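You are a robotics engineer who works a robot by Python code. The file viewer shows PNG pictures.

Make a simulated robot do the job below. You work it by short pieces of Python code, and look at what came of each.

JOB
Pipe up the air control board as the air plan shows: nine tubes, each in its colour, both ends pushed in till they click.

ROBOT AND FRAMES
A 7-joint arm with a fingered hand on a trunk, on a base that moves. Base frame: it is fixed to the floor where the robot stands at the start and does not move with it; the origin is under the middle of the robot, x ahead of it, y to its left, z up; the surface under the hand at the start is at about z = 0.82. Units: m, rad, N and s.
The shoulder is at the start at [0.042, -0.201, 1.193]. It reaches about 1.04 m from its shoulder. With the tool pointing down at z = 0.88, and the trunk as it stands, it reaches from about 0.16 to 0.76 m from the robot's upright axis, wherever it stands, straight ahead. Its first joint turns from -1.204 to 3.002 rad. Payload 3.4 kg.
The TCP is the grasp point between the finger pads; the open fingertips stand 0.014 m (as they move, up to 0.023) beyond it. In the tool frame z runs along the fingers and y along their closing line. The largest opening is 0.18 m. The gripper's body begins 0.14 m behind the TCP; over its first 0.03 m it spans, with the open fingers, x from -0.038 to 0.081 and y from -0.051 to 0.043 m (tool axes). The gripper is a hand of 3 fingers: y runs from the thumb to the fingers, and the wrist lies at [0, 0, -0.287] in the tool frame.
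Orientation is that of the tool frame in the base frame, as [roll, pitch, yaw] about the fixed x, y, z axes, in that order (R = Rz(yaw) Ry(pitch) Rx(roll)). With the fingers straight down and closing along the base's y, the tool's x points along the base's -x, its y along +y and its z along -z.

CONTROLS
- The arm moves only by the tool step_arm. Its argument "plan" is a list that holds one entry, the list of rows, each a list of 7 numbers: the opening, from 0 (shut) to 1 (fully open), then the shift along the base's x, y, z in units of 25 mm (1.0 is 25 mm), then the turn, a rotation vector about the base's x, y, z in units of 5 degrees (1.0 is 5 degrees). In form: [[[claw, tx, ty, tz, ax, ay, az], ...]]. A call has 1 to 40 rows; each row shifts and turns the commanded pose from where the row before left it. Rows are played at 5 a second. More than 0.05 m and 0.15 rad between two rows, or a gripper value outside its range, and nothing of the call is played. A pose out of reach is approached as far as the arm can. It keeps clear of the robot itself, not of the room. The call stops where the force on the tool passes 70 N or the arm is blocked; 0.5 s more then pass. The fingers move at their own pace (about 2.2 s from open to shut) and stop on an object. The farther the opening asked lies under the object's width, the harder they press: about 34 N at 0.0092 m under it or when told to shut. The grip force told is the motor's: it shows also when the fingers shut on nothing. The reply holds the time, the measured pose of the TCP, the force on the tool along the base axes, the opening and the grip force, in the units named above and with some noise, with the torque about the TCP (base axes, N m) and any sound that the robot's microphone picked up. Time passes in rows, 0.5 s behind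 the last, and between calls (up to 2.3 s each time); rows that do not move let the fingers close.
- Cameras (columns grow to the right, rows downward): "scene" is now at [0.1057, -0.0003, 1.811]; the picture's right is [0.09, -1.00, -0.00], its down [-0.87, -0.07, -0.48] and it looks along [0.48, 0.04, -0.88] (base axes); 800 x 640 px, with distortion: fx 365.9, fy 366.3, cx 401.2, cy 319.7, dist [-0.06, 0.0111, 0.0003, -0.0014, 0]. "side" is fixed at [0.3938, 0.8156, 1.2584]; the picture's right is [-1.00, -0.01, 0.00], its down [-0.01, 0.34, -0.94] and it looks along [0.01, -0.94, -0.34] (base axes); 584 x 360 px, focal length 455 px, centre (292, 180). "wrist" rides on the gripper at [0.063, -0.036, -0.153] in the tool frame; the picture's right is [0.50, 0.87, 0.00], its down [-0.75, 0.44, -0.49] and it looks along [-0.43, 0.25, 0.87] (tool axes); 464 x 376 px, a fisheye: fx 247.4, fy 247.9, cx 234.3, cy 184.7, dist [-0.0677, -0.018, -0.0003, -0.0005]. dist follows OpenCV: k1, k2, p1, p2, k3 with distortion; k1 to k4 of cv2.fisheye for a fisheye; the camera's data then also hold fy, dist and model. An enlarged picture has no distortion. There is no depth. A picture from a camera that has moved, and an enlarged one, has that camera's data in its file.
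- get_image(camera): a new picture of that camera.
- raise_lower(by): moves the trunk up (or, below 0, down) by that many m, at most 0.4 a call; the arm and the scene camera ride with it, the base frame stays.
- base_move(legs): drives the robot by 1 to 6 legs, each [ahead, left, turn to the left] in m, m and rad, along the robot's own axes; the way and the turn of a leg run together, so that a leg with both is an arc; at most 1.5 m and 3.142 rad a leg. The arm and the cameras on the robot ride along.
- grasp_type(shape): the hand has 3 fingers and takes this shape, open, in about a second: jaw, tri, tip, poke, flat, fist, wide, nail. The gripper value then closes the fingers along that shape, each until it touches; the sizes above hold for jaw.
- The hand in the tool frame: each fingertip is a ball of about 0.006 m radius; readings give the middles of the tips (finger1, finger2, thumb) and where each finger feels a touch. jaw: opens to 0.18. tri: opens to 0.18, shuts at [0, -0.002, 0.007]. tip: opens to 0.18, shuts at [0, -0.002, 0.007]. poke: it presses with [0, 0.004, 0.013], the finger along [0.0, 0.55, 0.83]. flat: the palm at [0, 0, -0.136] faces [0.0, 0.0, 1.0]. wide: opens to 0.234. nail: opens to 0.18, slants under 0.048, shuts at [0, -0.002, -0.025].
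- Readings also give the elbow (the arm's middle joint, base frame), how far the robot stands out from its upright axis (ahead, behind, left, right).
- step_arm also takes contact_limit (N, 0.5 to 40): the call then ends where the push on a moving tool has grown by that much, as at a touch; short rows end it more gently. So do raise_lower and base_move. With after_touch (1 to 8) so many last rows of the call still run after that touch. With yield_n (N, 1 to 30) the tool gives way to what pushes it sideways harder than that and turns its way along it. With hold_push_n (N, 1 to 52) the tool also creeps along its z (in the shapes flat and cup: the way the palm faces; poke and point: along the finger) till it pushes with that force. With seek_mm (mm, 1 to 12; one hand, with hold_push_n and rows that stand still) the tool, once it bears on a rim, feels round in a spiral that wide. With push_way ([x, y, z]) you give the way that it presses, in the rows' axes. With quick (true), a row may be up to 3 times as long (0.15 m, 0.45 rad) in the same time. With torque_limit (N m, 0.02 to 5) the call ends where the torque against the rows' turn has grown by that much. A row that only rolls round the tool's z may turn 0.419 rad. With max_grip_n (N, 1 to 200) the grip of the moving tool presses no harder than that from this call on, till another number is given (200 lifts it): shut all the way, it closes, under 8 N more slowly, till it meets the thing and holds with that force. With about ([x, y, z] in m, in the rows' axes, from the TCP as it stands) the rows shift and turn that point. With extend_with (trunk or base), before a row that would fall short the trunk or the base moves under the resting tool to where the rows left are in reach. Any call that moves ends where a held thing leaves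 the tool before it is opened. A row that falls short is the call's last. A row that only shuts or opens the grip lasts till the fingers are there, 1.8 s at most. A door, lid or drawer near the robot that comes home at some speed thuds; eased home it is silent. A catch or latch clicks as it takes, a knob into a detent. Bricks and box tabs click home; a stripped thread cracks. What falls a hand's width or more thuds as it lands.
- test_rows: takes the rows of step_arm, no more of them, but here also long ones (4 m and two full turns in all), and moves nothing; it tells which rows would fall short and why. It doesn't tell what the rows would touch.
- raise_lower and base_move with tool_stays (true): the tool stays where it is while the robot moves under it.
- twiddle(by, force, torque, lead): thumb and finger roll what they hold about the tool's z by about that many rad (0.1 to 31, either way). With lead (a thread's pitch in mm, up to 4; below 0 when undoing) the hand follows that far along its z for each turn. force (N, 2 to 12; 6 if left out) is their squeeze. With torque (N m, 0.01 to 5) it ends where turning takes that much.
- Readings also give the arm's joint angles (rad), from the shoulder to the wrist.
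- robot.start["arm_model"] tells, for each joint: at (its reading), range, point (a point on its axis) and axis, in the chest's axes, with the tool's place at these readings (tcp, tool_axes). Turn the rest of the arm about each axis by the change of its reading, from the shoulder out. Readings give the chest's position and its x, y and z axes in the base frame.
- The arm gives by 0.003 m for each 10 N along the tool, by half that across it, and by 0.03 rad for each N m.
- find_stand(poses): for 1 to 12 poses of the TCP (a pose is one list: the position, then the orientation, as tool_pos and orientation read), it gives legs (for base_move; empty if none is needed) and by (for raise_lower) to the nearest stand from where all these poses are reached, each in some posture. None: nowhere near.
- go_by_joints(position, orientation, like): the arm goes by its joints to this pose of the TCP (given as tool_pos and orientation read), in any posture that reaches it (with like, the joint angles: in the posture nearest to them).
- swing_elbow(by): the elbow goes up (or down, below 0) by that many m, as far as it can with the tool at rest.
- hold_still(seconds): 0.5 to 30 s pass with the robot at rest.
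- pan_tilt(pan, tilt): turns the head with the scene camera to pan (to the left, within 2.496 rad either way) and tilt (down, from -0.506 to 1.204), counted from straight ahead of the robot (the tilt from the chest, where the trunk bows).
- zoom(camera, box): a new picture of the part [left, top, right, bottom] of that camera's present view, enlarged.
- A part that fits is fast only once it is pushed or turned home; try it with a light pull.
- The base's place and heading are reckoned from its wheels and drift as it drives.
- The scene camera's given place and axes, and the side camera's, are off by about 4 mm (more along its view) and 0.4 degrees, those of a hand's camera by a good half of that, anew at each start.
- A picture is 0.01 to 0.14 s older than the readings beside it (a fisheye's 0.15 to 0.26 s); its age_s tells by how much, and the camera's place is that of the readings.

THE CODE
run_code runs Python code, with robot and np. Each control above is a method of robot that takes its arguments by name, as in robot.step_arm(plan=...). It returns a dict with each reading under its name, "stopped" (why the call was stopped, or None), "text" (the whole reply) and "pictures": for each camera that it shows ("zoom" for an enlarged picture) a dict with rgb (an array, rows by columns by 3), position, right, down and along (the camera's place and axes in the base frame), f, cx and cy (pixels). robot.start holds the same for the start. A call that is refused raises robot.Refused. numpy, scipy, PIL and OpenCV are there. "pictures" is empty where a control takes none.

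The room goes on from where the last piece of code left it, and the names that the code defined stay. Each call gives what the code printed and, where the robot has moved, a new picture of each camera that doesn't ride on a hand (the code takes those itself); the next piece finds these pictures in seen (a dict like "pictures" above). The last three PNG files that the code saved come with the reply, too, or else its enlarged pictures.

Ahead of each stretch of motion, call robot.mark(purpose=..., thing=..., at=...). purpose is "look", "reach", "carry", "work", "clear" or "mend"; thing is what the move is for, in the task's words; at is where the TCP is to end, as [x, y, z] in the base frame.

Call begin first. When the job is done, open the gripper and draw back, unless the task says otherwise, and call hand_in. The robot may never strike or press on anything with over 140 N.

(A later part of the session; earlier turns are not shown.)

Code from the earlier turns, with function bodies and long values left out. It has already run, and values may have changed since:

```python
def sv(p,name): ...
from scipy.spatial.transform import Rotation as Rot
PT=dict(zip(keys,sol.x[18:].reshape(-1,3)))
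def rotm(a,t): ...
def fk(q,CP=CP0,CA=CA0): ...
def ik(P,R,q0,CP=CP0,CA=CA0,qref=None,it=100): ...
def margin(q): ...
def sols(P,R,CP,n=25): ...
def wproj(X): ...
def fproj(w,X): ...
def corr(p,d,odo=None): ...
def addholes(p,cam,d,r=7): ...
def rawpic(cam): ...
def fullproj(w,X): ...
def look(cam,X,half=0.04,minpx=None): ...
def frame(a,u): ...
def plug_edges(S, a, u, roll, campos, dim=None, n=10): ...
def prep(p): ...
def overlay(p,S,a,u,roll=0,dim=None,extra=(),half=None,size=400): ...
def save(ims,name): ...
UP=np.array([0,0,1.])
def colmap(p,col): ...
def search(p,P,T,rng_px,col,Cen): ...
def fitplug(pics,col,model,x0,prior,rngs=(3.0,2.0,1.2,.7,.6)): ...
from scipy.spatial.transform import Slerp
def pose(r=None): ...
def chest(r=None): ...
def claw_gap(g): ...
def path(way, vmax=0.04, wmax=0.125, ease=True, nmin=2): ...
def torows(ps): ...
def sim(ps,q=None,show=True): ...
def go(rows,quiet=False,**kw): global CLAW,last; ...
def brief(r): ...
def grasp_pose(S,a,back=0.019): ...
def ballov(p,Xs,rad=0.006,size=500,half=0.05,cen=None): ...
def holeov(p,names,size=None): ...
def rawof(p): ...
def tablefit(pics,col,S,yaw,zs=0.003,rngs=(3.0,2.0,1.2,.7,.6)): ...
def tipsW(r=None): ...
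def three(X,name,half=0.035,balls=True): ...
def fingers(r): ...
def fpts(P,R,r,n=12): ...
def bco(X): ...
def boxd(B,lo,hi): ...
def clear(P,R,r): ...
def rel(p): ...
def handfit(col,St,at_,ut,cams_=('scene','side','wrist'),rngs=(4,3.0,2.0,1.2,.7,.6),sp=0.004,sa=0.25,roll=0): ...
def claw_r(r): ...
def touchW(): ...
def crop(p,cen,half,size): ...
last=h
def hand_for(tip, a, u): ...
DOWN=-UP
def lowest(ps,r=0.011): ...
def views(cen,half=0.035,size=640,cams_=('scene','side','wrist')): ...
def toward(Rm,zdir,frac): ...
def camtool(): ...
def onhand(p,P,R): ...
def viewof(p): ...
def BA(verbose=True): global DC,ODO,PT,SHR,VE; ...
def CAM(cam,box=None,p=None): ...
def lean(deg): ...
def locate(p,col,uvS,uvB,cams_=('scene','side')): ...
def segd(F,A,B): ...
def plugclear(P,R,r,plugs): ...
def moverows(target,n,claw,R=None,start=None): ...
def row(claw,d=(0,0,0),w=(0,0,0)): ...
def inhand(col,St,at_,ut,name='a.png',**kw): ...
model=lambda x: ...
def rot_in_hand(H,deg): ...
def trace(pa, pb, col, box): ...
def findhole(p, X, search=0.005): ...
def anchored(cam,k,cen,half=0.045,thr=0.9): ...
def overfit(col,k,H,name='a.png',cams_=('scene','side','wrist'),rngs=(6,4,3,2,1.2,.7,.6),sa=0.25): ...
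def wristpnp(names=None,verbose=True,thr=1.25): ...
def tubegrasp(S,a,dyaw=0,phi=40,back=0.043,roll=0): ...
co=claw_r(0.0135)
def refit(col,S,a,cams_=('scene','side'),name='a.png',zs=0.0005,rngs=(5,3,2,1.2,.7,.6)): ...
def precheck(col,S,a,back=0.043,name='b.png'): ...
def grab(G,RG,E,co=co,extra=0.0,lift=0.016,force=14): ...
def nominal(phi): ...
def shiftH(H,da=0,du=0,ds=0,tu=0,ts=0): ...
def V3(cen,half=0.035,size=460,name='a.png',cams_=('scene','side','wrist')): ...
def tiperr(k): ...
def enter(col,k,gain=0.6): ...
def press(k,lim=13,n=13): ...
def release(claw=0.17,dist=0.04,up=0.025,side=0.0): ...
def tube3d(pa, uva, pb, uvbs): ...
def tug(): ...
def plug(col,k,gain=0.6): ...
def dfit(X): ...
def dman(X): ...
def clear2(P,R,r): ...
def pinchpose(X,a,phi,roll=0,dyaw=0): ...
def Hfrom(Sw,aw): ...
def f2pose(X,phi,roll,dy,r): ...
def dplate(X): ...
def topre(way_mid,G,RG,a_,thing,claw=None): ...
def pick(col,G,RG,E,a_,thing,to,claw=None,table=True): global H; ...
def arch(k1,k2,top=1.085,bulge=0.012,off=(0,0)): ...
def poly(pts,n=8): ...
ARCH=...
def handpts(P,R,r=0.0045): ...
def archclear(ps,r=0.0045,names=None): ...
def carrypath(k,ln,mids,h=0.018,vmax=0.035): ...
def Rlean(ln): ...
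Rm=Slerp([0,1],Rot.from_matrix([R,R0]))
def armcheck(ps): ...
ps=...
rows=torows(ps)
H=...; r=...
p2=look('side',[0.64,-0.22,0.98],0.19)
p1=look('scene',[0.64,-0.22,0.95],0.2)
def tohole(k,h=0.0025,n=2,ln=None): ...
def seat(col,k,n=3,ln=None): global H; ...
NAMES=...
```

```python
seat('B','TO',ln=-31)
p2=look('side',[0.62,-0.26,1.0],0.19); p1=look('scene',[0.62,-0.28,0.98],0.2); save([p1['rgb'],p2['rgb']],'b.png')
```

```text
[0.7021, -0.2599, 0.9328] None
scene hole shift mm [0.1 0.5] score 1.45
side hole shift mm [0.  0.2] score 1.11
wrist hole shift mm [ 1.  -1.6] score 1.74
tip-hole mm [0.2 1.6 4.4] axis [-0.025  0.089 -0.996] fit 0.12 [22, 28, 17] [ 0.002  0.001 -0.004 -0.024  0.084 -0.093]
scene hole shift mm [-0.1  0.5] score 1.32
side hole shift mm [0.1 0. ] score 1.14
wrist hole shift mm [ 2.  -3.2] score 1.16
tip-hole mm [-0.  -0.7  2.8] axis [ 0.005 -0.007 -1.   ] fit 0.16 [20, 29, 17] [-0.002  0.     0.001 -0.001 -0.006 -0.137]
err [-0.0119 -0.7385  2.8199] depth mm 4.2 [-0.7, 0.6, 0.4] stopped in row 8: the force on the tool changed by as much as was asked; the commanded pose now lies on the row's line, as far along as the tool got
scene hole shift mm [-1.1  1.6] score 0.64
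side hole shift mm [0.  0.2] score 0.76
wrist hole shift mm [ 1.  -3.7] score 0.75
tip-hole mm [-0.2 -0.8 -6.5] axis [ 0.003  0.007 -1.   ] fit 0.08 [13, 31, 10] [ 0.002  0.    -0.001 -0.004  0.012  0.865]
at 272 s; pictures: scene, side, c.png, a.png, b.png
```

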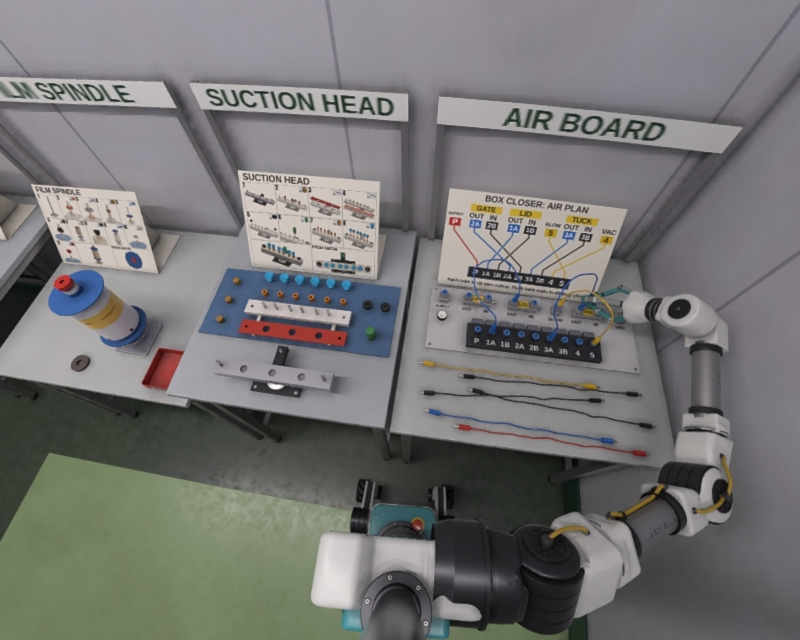

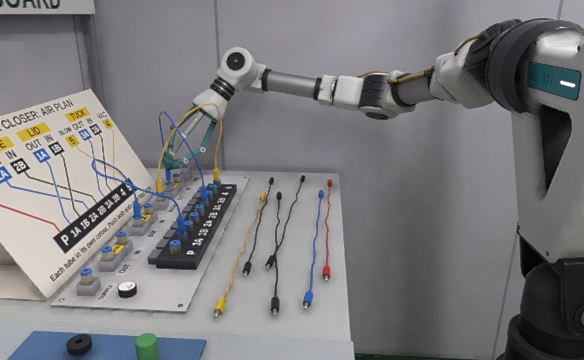

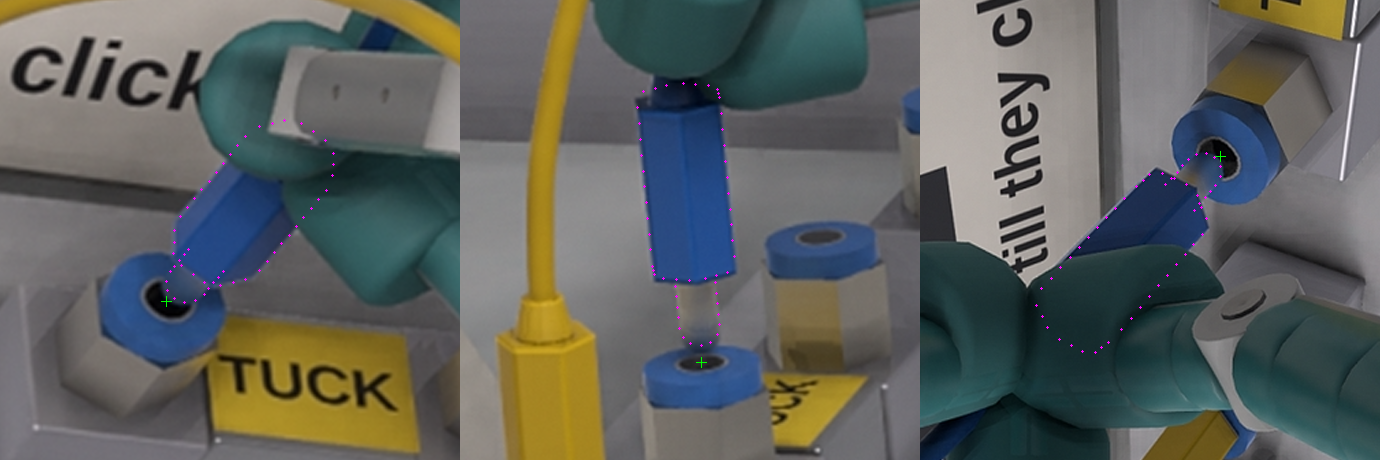

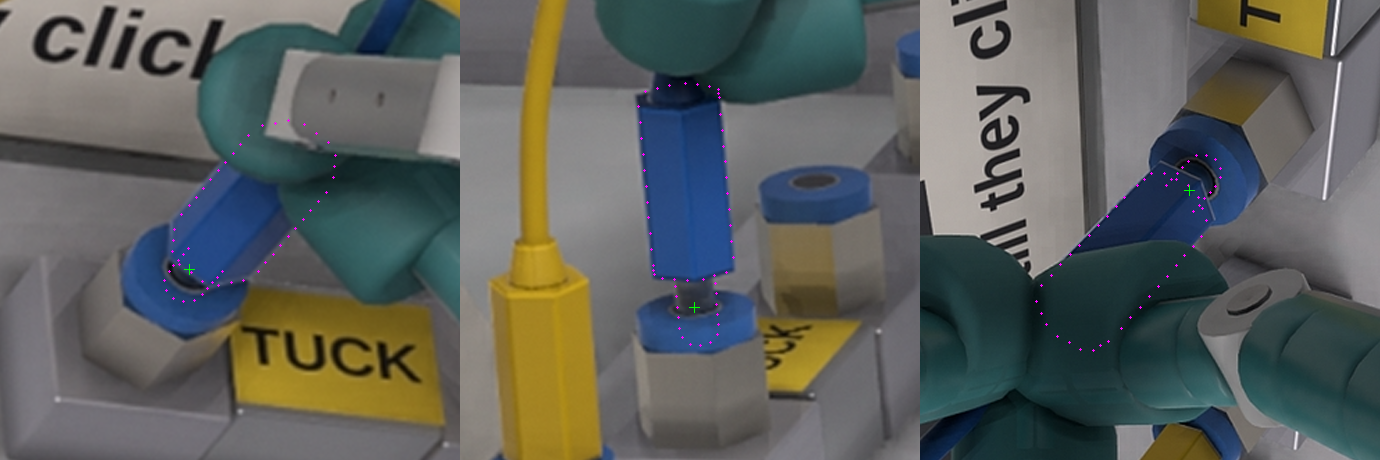

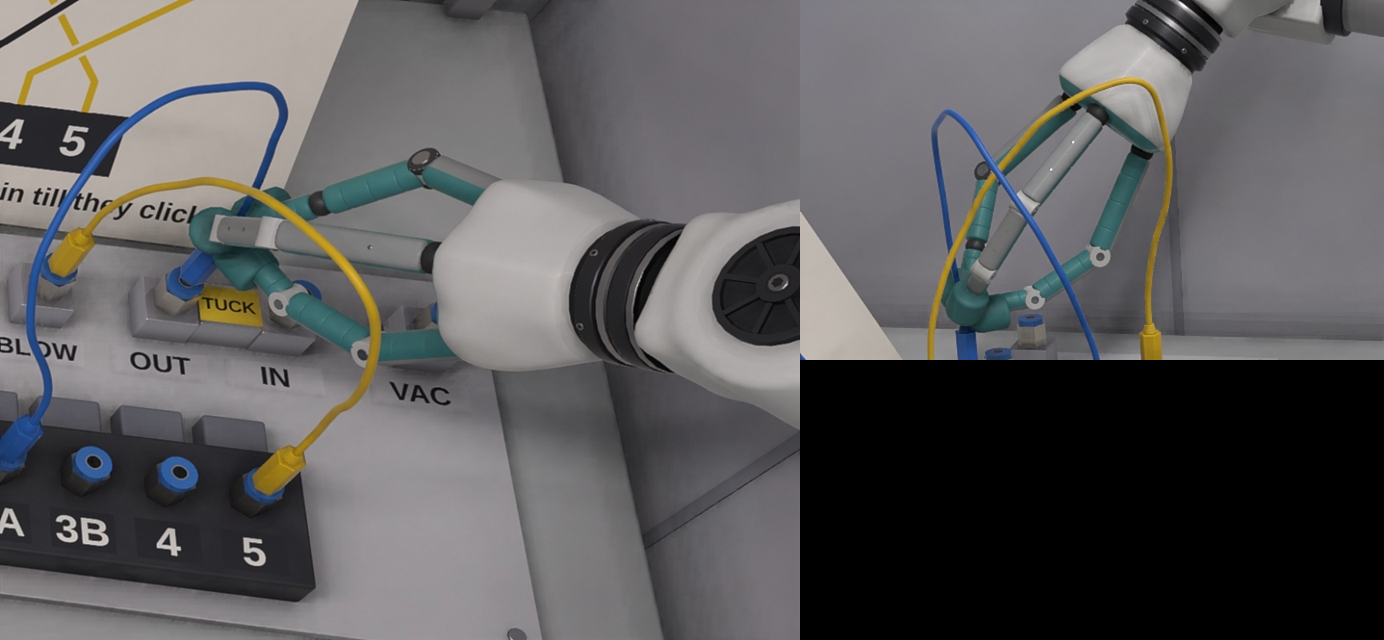

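```python
def plug(col,k,gain=0.6):
    global H
    e=tiperr(k); z0=pose()[0][2]
    d=-e*gain; d[2]=-0.001
    r=go([row(0,d)]+[row(0,-UP*0.002)]*9,contact_limit=4,quiet=True)
    depth=z0-pose()[0][2]-e[2]; print('err',e*1000,'depth mm',round(depth*1000,1),r['ft_force'])
    if depth<0.0035:
        H=overfit(col,k,H)
        if tiperr(k)[2]>-0.004: return H
    ok,r=press(k,n=15); print('snap',ok)
    if ok: tug()
    V3(PT[k]+UP*0.018); return H
ok,r=press('TO',n=15); print('snap',ok)
if ok: tug()
V3(PT['TO']+UP*0.018,name='c.png')
pR=look('scene',[0.43,-0.27,0.83],0.17); sv(pR,'b.png')
S_,a_=refit('K',np.array([0.455,-0.39,0.8273]),np.array([-0.03,-1,0]),rngs=(10,6,4,3,2,1.2,0.7,0.6)); print(S_,a_)
```

```text
time_s: 275.0 | tool_pos: [0.7009, -0.2568, 0.9139] | orientation: [-2.723, 0.625, -2.004] | ft_force: [-0.9, 0.5, 5.5] | ft_torque: [0.03, -0.05, -0.01] | gripper_width: 0.0001 | finger_force: 20.3 | fingertips: [[-0.0019, 0.0055, 0.005], [-0.0053, 0.0031, 0.0084], [0.0, -0.0023, 0.0077]] | joint angles: [0.771, 1.126, -0.45, 1.127, -1.503, 1.127, 0.258] | elbow: [0.1809, -0.2915, 1.0707] | joints allow a turn about the tool's z of: [2.793, -3.142] | heard: snap | stopped in row 13: the force on the tool changed by as much as was asked; the commanded pose now lies on the row's line, as far along as the tool got
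snap True
tug [0.7017, -0.2562, 0.9164] [-0.3, -0.4, -3.4] stopped in row 5: the force on the tool changed by as much as was asked; the commanded pose now lies on the row's line, as far along as the tool got 
plug [ 0.4569 -0.3876  0.827  -1.6433  0.0921 -0.0161] 0.09 [35, 35]
[ 0.4569 -0.3876  0.827 ] [-0.0725 -0.9974  0.    ]
at 277 s; pictures: scene, side, c.png, b.png, a.png
```

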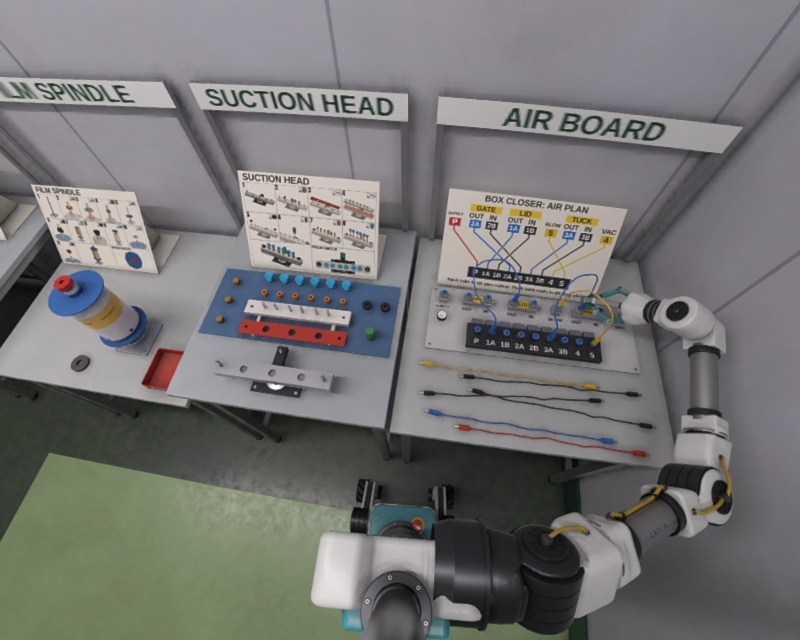

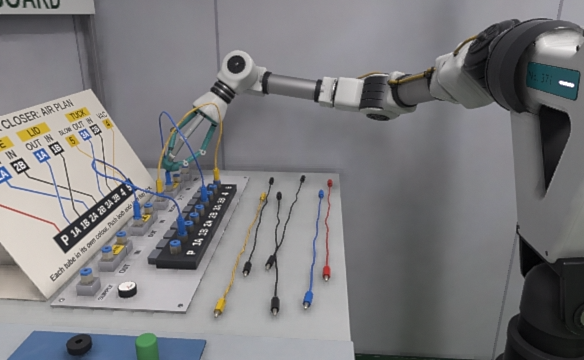

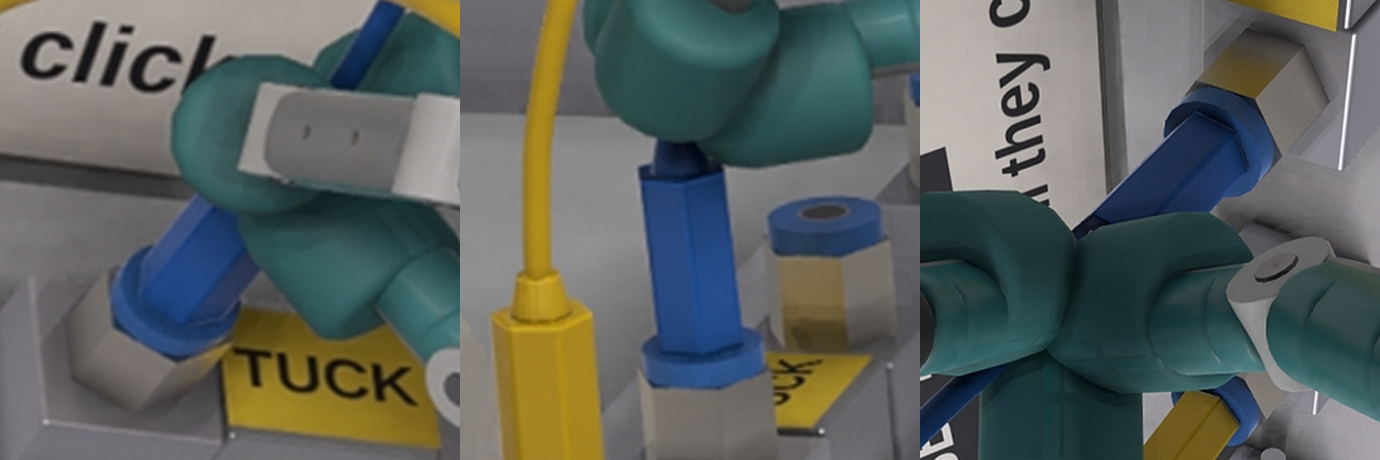

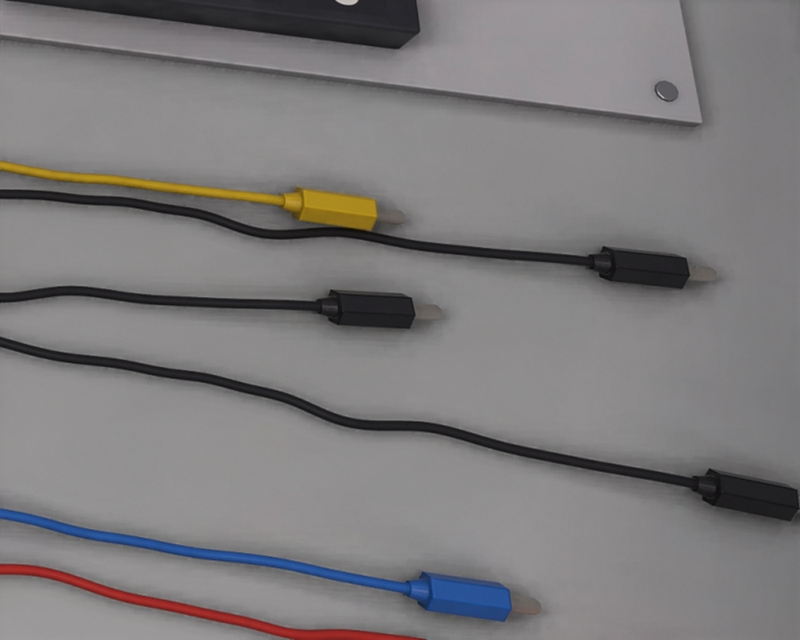

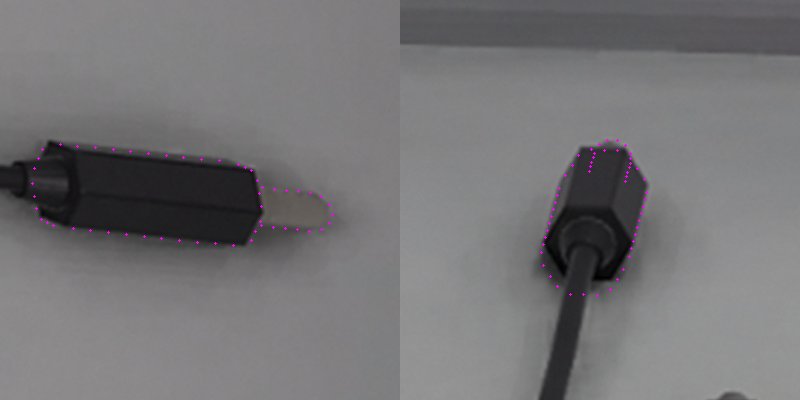

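```python
ARCH['a']=poly([PT['3A'],PT['3A']+UP*0.06,[0.625,-0.14,0.97],[0.67,-0.15,1.02],[0.715,-0.19,1.06],[0.73,-0.24,1.065],[0.715,-0.25,1.0],PT['TO']+UP*0.04,PT['TO']])
G,RG=tubegrasp(S_,a_,0,42,back=0.0445)
P,R=pose()
def yawed(R,deg): return Rot.from_rotvec(UP*np.radians(-deg)).as_matrix()@R   # + = lean to the left
PRE=G+UP*0.016-a_*0.002
R1=yawed(R,10); R2=yawed(R,22); Rm=Slerp([0,1],Rot.from_matrix([R2,RG]))
way1=[(P,R,0.17),(P+np.array([-0.02,-0.012,0.012]),yawed(R,3),0.17),(P+np.array([-0.045,-0.035,0.03]),R1,0.15)]
way2=[way1[-1],(np.array([0.585,-0.345,0.96]),R2,0.1),(np.array([0.50,-0.36,0.95]),Rm(0.3).as_matrix(),co),(PRE+UP*0.035-a_*0.005,Rm(0.95).as_matrix(),co),(PRE,RG,co)]
ps1=path(way1,vmax=0.015,wmax=0.08); ps2=path(way2,vmax=0.035,wmax=0.14)
armcheck(ps1+ps2); archclear(ps1+ps2,0.02)
```

```text
{('wall', 'fore'): (0.008, 13), ('wall', 'wrist'): (0.008, 13), ('wall', 'elbow'): (0.046, 10)} q [-0.84  2.57  0.    1.7  -1.67  1.06  0.42] fore end [ 0.527 -0.156  1.074] elbow [ 0.318 -0.165  1.363]
29 {('Y1', 'fing'): (-0.004, 9), ('a', 'fing'): (0.007, 1), ('Y1', 'body'): (-0.009, 1), ('Y1', 'cam'): (0.029, 28), ('wall', 'cam'): (0.027, 14)}
at 277 s; pictures: none, as the robot has not moved
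```

```python
def swingq(q,P,R,dz,CP,CA):
    q=np.array(q,float); z0=np.array(fk(q,CP,CA)[2])[3,2]
    for it in range(200):
        p,Rq,pts,ax=fk(q,CP,CA); pts=np.array(pts); ax=np.array(ax)
        if (pts[3,2]-z0)*np.sign(dz)>=abs(dz): break
        J=np.vstack([np.cross(ax,p-pts).T,ax.T]); n=np.linalg.svd(J)[2][-1]
        if (np.array(fk(q+n*1e-3,CP,CA)[2])[3,2]-pts[3,2])*dz<0: n=-n
        o=ik(P,R,q+n*0.03,CP,CA); q=np.array(o[0])
    return q
def armcheck(ps,q=None):
    CP,CA=chest(); q=np.array(last['joint angles']) if q is None else q; best={}; mq6=0
    for i,p in enumerate(ps):
        o=ik(p[0],p[1],q,CP,CA); q=np.array(o[0]); mq6=max(mq6,q[5])
        _,_,pts,ax=fk(q,CP,CA); pts=np.array(pts); ax=np.array(ax)
        L=(pts[5]-pts[4])@ax[4]
        parts={'fore':(np.concatenate([np.linspace(pts[4],pts[4]+ax[4]*L,10),pts[5][None]]),0.052),'elbow':(pts[3][None],0.08)}
        for nm,(X,rad) in parts.items():
            w=(X[:,1]-rad-(-0.46-0.07*X[:,0])).min()
            if w<best.get(('wall',nm),(9,))[0]: best[('wall',nm)]=(round(float(w),3),i)
            t=(X[:,2]-rad-0.87).min()
            if t<best.get(('low',nm),(9,))[0]: best[('low',nm)]=(round(float(t),3),i)
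            for an,A in ARCH.items():
                d=np.linalg.norm(X[:,None]-A[None],axis=2).min()-rad
                if d<best.get((an,nm),(9,))[0]: best[(an,nm)]=(round(float(d),3),i)
    print({k:v for k,v in best.items() if v[0]<0.05},'q',np.round(q,2),'q6max',round(mq6,2),'elbow',np.round(pts[3],3)); return q
CP,CA=chest()
way1=[(P,R,0.17),(P+np.array([-0.018,-0.014,0.012]),yawed(R,3),0.17),(P+np.array([-0.035,-0.045,0.035]),yawed(R,11),0.15)]
R2=yawed(R,36); Rm=Slerp([0,1],Rot.from_matrix([R2,RG]))
way2=[way1[-1],(np.array([0.635,-0.35,0.975]),yawed(R,28),co),(np.array([0.56,-0.375,0.975]),R2,co),(np.array([0.485,-0.37,0.95]),Rm(0.35).as_matrix(),co),(PRE+UP*0.035-a_*0.005,Rm(0.95).as_matrix(),co),(PRE,RG,co)]
ps1=path(way1,vmax=0.015,wmax=0.08); ps2=path(way2,vmax=0.035,wmax=0.14)
q1=armcheck(ps1); archclear(ps1,0.024)
q2=swingq(q1,ps1[-1][0],ps1[-1][1],0.11,CP,CA); print(q2)
armcheck(ps2,q2); archclear(ps2,0.0135)
```

```text
{('wall', 'fore'): (0.023, 7)} q [ 0.67  1.29 -0.41  1.26 -1.49  1.05  0.49] q6max 1.14 elbow [ 0.133 -0.321  1.108]
8 {('Y1', 'fing'): (0.003, 4), ('a', 'fing'): (0.01, 1), ('Y1', 'body'): (-0.009, 1)}
[ 2.2468  1.3908 -2.4551  1.3031 -0.9256  0.6999  0.3387]
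{('wall', 'fore'): (0.017, 4), ('wall', 'elbow'): (0.044, 11)} q [ 2.11  1.07 -2.5   1.73 -2.08  1.58  0.24] q6max 1.63 elbow [ 0.234 -0.284  1.256]
23 {('Y1', 'fing'): (0.008, 0), ('Y1', 'body'): (0.025, 0), ('Y1', 'cam'): (0.029, 22), ('wall', 'cam'): (0.032, 7)}
at 277 s; pictures: none, as the robot has not moved
```

```python
q2=swingq(q1,ps1[-1][0],ps1[-1][1],0.07,CP,CA); print(q2); armcheck(ps2,q2)
robot.mark(purpose='clear',thing='blue tube in TUCK OUT',at=list(map(float,ps1[-1][0])))
r=go([row(0.17,-UP*0.002),row(0.17)]+torows(ps1),contact_limit=6)
if r['stopped'] is None and np.linalg.norm(r['ft_force'])<2.5:
    r=robot.swing_elbow(by=0.07); last=r; print(r['text'][:600])
p2=look('side',[0.62,-0.26,1.0],0.19); p1=look('scene',[0.62,-0.28,0.98],0.2); save([p1['rgb'],p2['rgb']],'b.png')
```

```text
[ 1.5128  1.4326 -1.5504  1.2802 -1.154   0.825   0.4269]
{('wall', 'fore'): (0.017, 4), ('wall', 'elbow'): (0.041, 5)} q [ 1.46  1.25 -1.61  1.76 -2.37  1.85  0.04] q6max 1.88 elbow [ 0.191 -0.31   1.16 ]
time_s: 280.6 | tool_pos: [0.6631, -0.2999, 0.9517] | orientation: [-2.729, 0.612, -2.198] | ft_force: [-0.1, 0.0, -0.3] | ft_torque: [0.0, 0.02, 0.04] | gripper_width: 0.028 | finger_force: 0.1 | fingertips: [[0.0176, 0.0102, 0.0071], [-0.0185, 0.0102, 0.0072], [-0.0003, -0.0213, 0.007]] | joint angles: [0.656, 1.312, -0.408, 1.288, -1.484, 1.047, 0.506] | elbow: [0.1269, -0.3197, 1.1138] | joints allow a turn about the tool's z of: [2.443, -3.491]
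time_s: 282.8
tool_pos: [0.6647, -0.3018, 0.9495]
orientation: [-2.727, 0.612, -2.198]
ft_force: [0.1, 0.7, -0.3]
ft_torque: [-0.02, 0.04, 0.02]
gripper_width: 0.028
finger_force: 0.0
shape: jaw
fingertips: [[0.0176, 0.0102, 0.0071], [-0.0185, 0.0102, 0.0072], [-0.0003, -0.0213, 0.007]]
joint angles: [1.442, 1.44, -1.463, 1.299, -1.19, 0.836, 0.449]
elbow: [0.1208, -0.3244, 1.1787]
trunk travel left (down, up): [-0.298, 0.244]
robot x, y, heading: [0.0009, 0.2513, -0.001]
stands out: [0.691, 0.265, 0.258, 0.722]
chest position: [0.0249, 0.2431, 1.1945]
chest axes: [[0.9973, -0.0004, -0.074], [
at 283 s; pictures: scene, side, b.png
```

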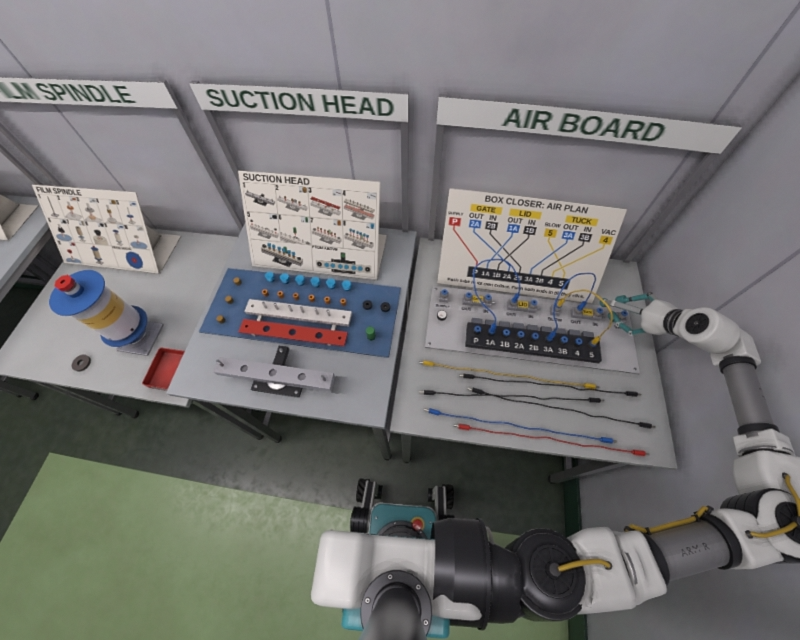

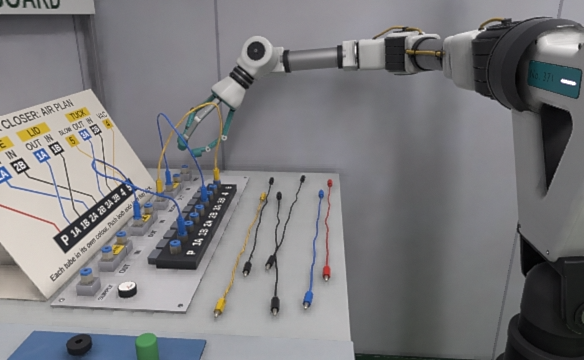

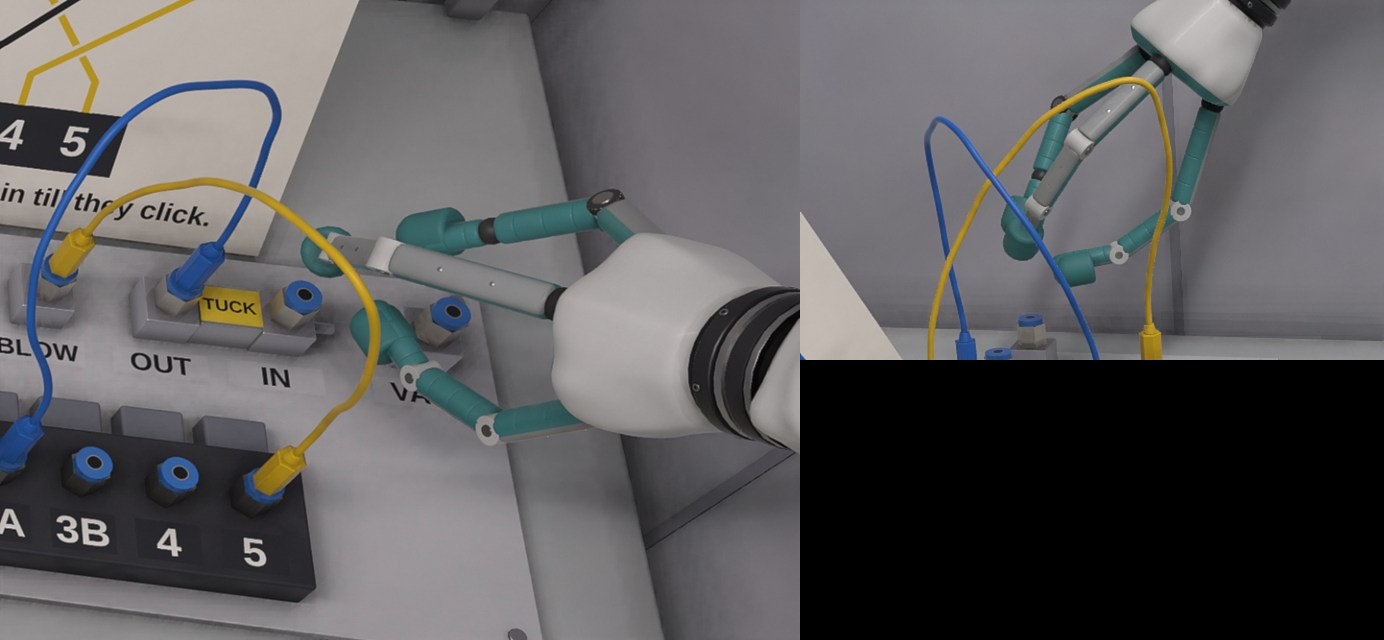

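```python
ARCH['Y1']=arch('5','BL',1.085,0.004,(-0.014,0.003))
P,R_=pose()
way2=[(P,R_,0.15),(np.array([0.635,-0.342,0.975]),yawed(R,29),co),(np.array([0.56,-0.365,0.975]),R2,co),(np.array([0.485,-0.365,0.95]),Rm(0.35).as_matrix(),co),(PRE+UP*0.035-a_*0.005,Rm(0.95).as_matrix(),co),(PRE,RG,co)]
ps2=path(way2,vmax=0.035,wmax=0.14); armcheck(ps2); archclear(ps2,0.0135)
robot.mark(purpose='reach',thing='black tube for 3B, right plug',at=list(map(float,G)))
r=go(torows(ps2)+[row(co)]*2); print(PRE)
precheck('K',S_,a_)
```

```text
{('wall', 'fore'): (0.024, 1), ('wall', 'elbow'): (0.042, 10)} q [ 1.39  1.25 -1.54  1.75 -2.39  1.86  0.02] q6max 1.89 elbow [ 0.188 -0.309  1.156]
24 {('Y1', 'fing'): (0.016, 0), ('Y1', 'body'): (0.036, 0), ('Y1', 'cam'): (0.027, 23)}
time_s: 287.8 | tool_pos: [0.4602, -0.3392, 0.8527] | orientation: [2.641, -0.697, -0.937] | ft_force: [-0.7, -0.7, 0.8] | mean force: [0.01, -0.32, -0.2] | ft_torque: [-0.01, -0.01, -0.02] | gripper_width: 0.0156 | finger_force: 0.0 | fingertips: [[0.0123, 0.0064, 0.0072], [-0.0124, 0.0066, 0.0069], [0.0005, -0.0138, 0.0078]] | joint angles: [1.386, 1.262, -1.517, 1.777, -2.391, 1.871, 0.028] | elbow: [0.186, -0.3029, 1.1593] | joints allow a turn about the tool's z of: [3.142, -3.142]
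[ 0.4604 -0.3387  0.8528]
plug [ 0.4594 -0.385   0.8272 -1.5943  0.0017 -0.0564] 0.04 [11]
at 288 s; pictures: scene, side, c.png, b.png
```

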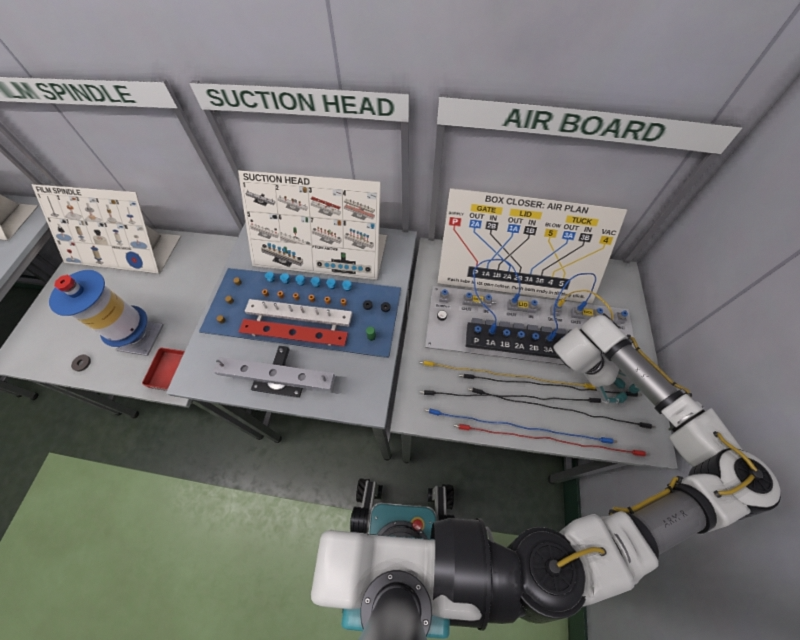

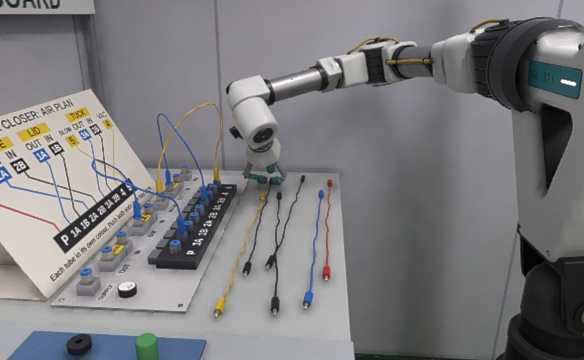

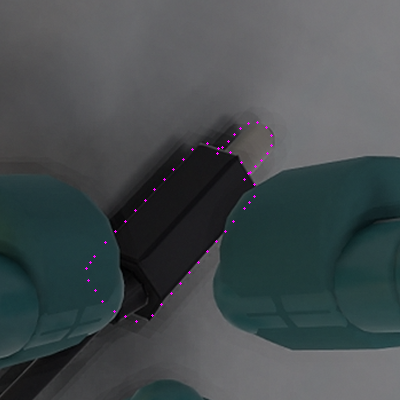

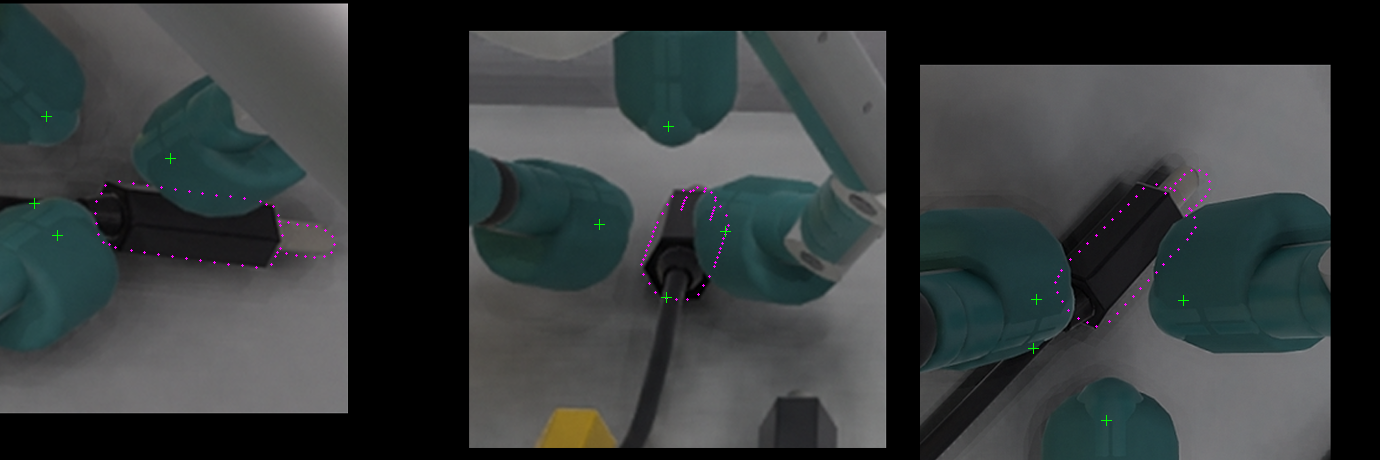

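```python
pick('K',G,RG,np.array([0.0,-0.0015,0]),a_,'black tube, right plug to 3B','3B')
ps=carrypath('3B',-8,[((0.455,-0.30,0.94),0.25),((0.50,-0.215,0.98),0.8)])
archclear(ps); armcheck(ps)
```

```text
down [0.4612, -0.3369, 0.8389] [-0.7, 0.0, 0.5] [[0.4607, -0.3515, 0.8445], [0.4493, -0.3362, 0.8288], [0.4732, -0.3394, 0.8288]] [None, None, [0.4709, -0.3413, 0.8214]]
shut [0.4629, -0.3373, 0.8343] [1.6, 0.6, 6.1] [[0.4602, -0.3482, 0.8336], [0.4534, -0.3413, 0.8268], [0.4645, -0.3426, 0.8281]] [None, [0.4564, -0.3441, 0.8232], [0.4639, -0.3447, 0.8238]]
up [0.4616, -0.335, 0.8703] [[0.0032, 0.0055, 0.0082], [-0.005, 0.0056, 0.0082], [0.0, -0.0023, 0.008]]
plug [ 0.4468 -0.3857  0.8543] [-0.245 -0.958 -0.15 ] roll 0.1 0.08 [27, 1, 10]
tips (along,up,side) [[-0.0443, 0.0081, -0.0001], [-0.0474, 0.0022, 0.0047], [-0.0489, 0.0026, -0.0045]] phi 34.3
18 {('Y1', 'fing'): (0.027, 16), ('a', 'fing'): (0.025, 17), ('Y1', 'cam'): (0.027, 0)}
{('wall', 'elbow'): (0.048, 13)} q [ 1.41  1.46 -1.26  1.88 -1.92  1.16  1.39] q6max 1.93 elbow [ 0.116 -0.332  1.183]
at 293 s; pictures: scene, side, b.png, a.png
```

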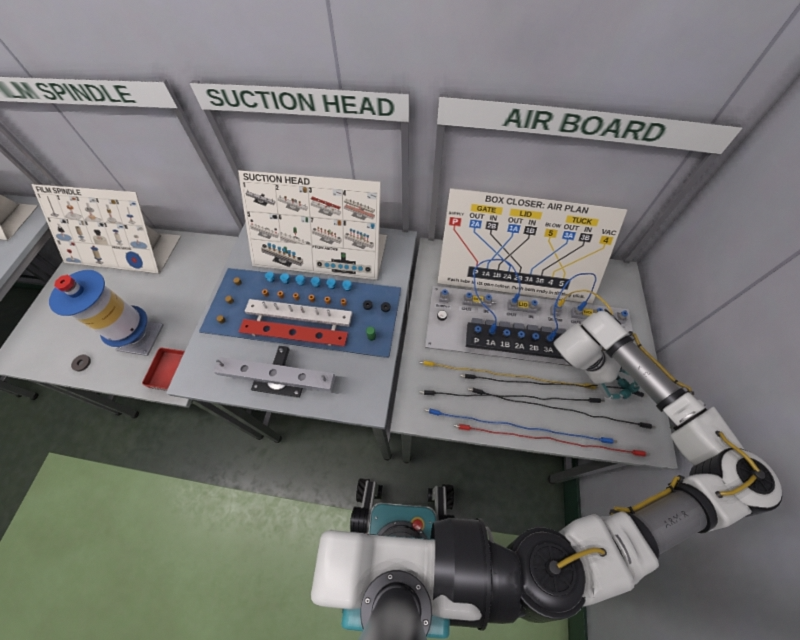

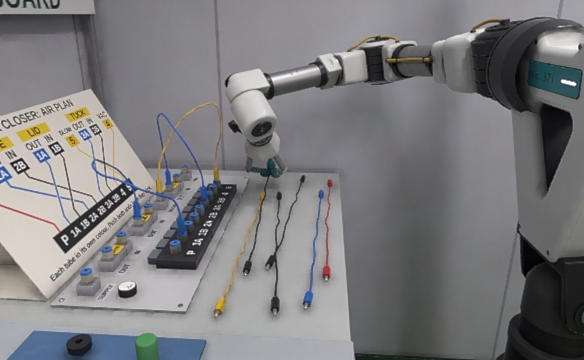

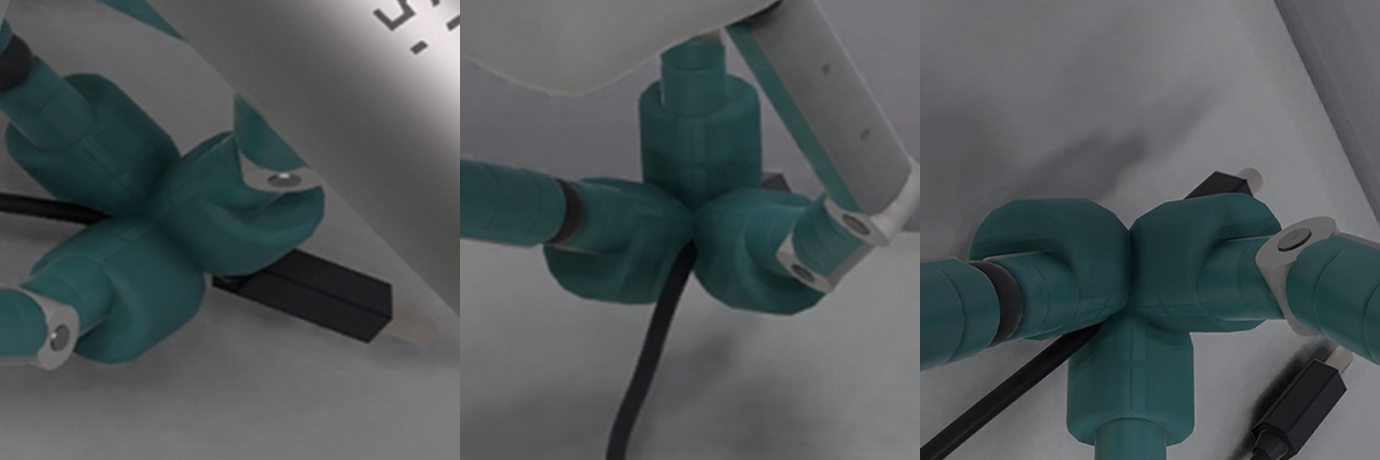

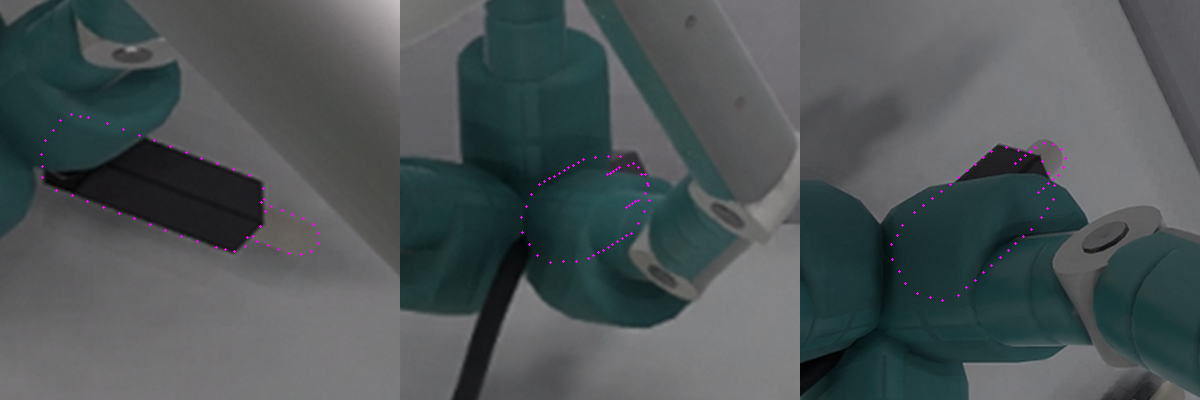

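```python
ps=carrypath('3B',-14,[((0.455,-0.30,0.94),0.25),((0.50,-0.215,0.98),0.8)])
archclear(ps); armcheck(ps)
r=go(torows(ps)+[row(0)]*2)
H1=overfit('K','3B',H,rngs=(12,8,5,3,2,1.2,0.7,0.6))
```

```text
18 {('Y1', 'fing'): (0.023, 16), ('a', 'fing'): (0.028, 17), ('Y1', 'cam'): (0.027, 0)}
{('wall', 'elbow'): (0.047, 13)} q [ 1.41  1.48 -1.28  1.85 -1.84  1.1   1.23] q6max 1.92 elbow [ 0.106 -0.334  1.185]
time_s: 296.4 | tool_pos: [0.589, -0.1885, 0.9549] | orientation: [-2.673, 0.391, -2.288] | ft_force: [0.1, -0.2, 0.0] | mean force: [0.2, 0.14, -0.43] | ft_torque: [0.0, 0.01, 0.0] | gripper_width: 0.0 | finger_force: 6.4 | fingertips: [[0.0032, 0.0055, 0.0082], [-0.005, 0.0056, 0.0082], [0.0, -0.0023, 0.008]] | joint angles: [1.36, 1.484, -1.21, 1.869, -1.855, 1.117, 1.246] | elbow: [0.1041, -0.3305, 1.1874] | joints allow a turn about the tool's z of: [1.745, -4.189]
scene hole shift mm [ 0.1 -0. ] score 1.9
side hole shift mm [0.1 0.2] score 1.18
wrist hole shift mm [ 0.5 -2. ] score 1.91
tip-hole mm [-2.5 -1.5 21.9] axis [-0.016 -0.055 -0.998] fit 0.06 [5, 34, 6] [-0.002  0.002  0.002  0.027 -0.05   0.137]
at 297 s; pictures: scene, side, a.png
```

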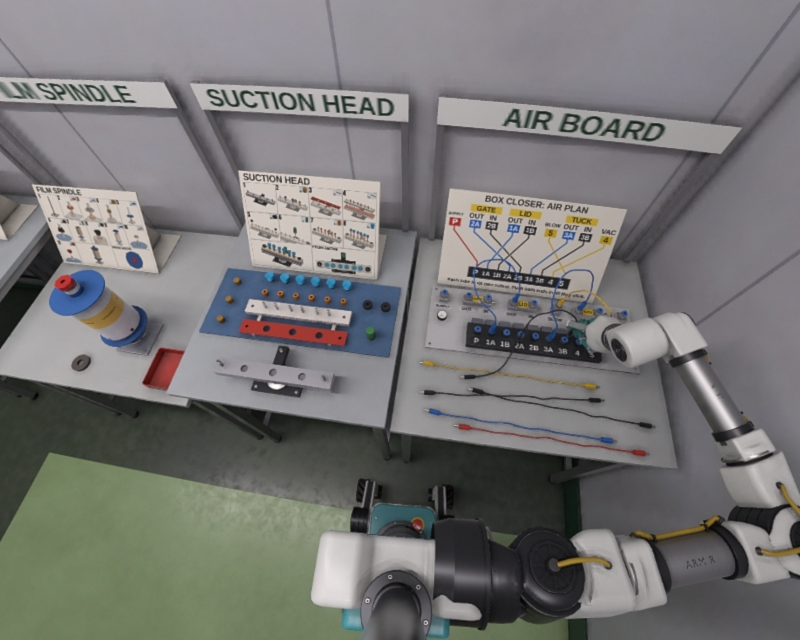

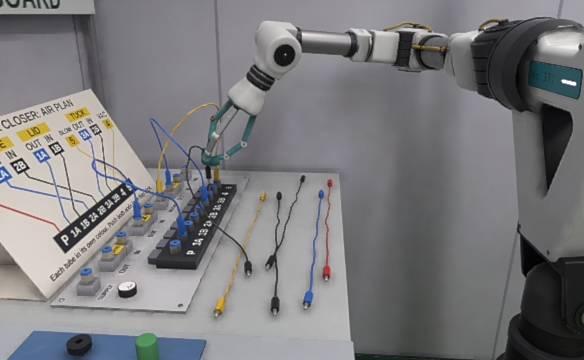

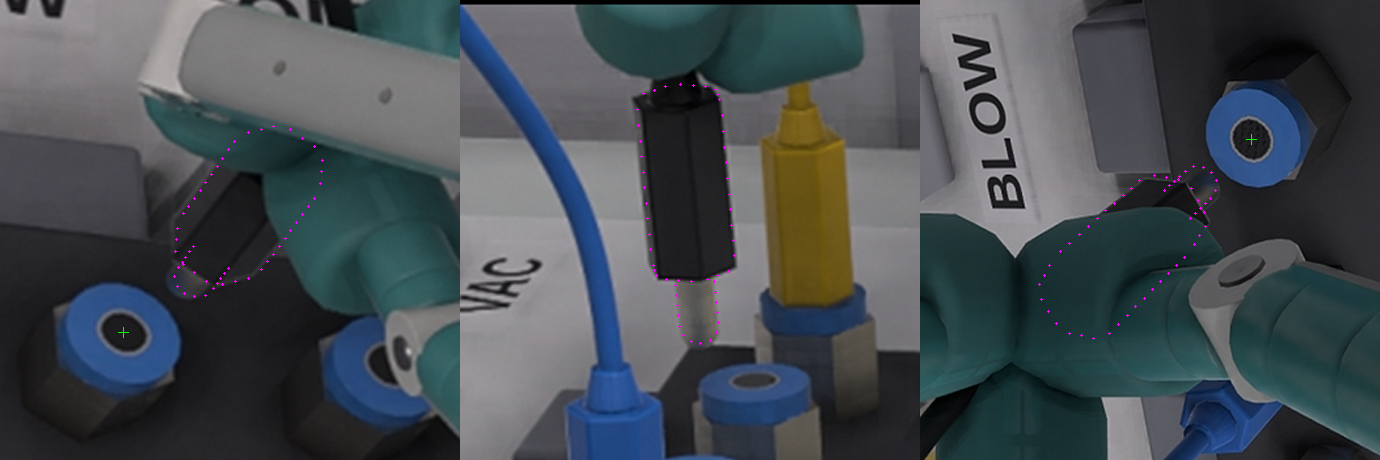

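```python
H=H1
robot.mark(purpose='work',thing='black plug into port 3B',at=list(map(float,PT['3B']+UP*0.045)))
r=tohole('3B',0.0035,3); print(r['tool_pos'],r['stopped'])
H1=overfit('K','3B',H)
def bright(cen,half=0.016,name='b.png',size=460):
    v=views(cen,half,size); ims=[]
    for p in v:
        im=(255*(p['rgb']/255.)**0.6).astype(np.uint8).copy()
        ims.append(im)
    save(ims,name); return v
v=bright(PT['3B']+UP*0.008)
```

```text
[0.5903, -0.1904, 0.9371] None
scene hole shift mm [-0.2  0.8] score 0.81
side hole shift mm [0.  0.1] score 1.34
wrist hole shift mm [-0.4 -2. ] score 1.33
tip-hole mm [-0.8  0.5  3.3] axis [-0.003 -0.025 -1.   ] fit 0.05 [7, 33, 5] [ 0.001  0.     0.002  0.006 -0.023  0.251]
at 298 s; pictures: scene, side, a.png, b.png
```

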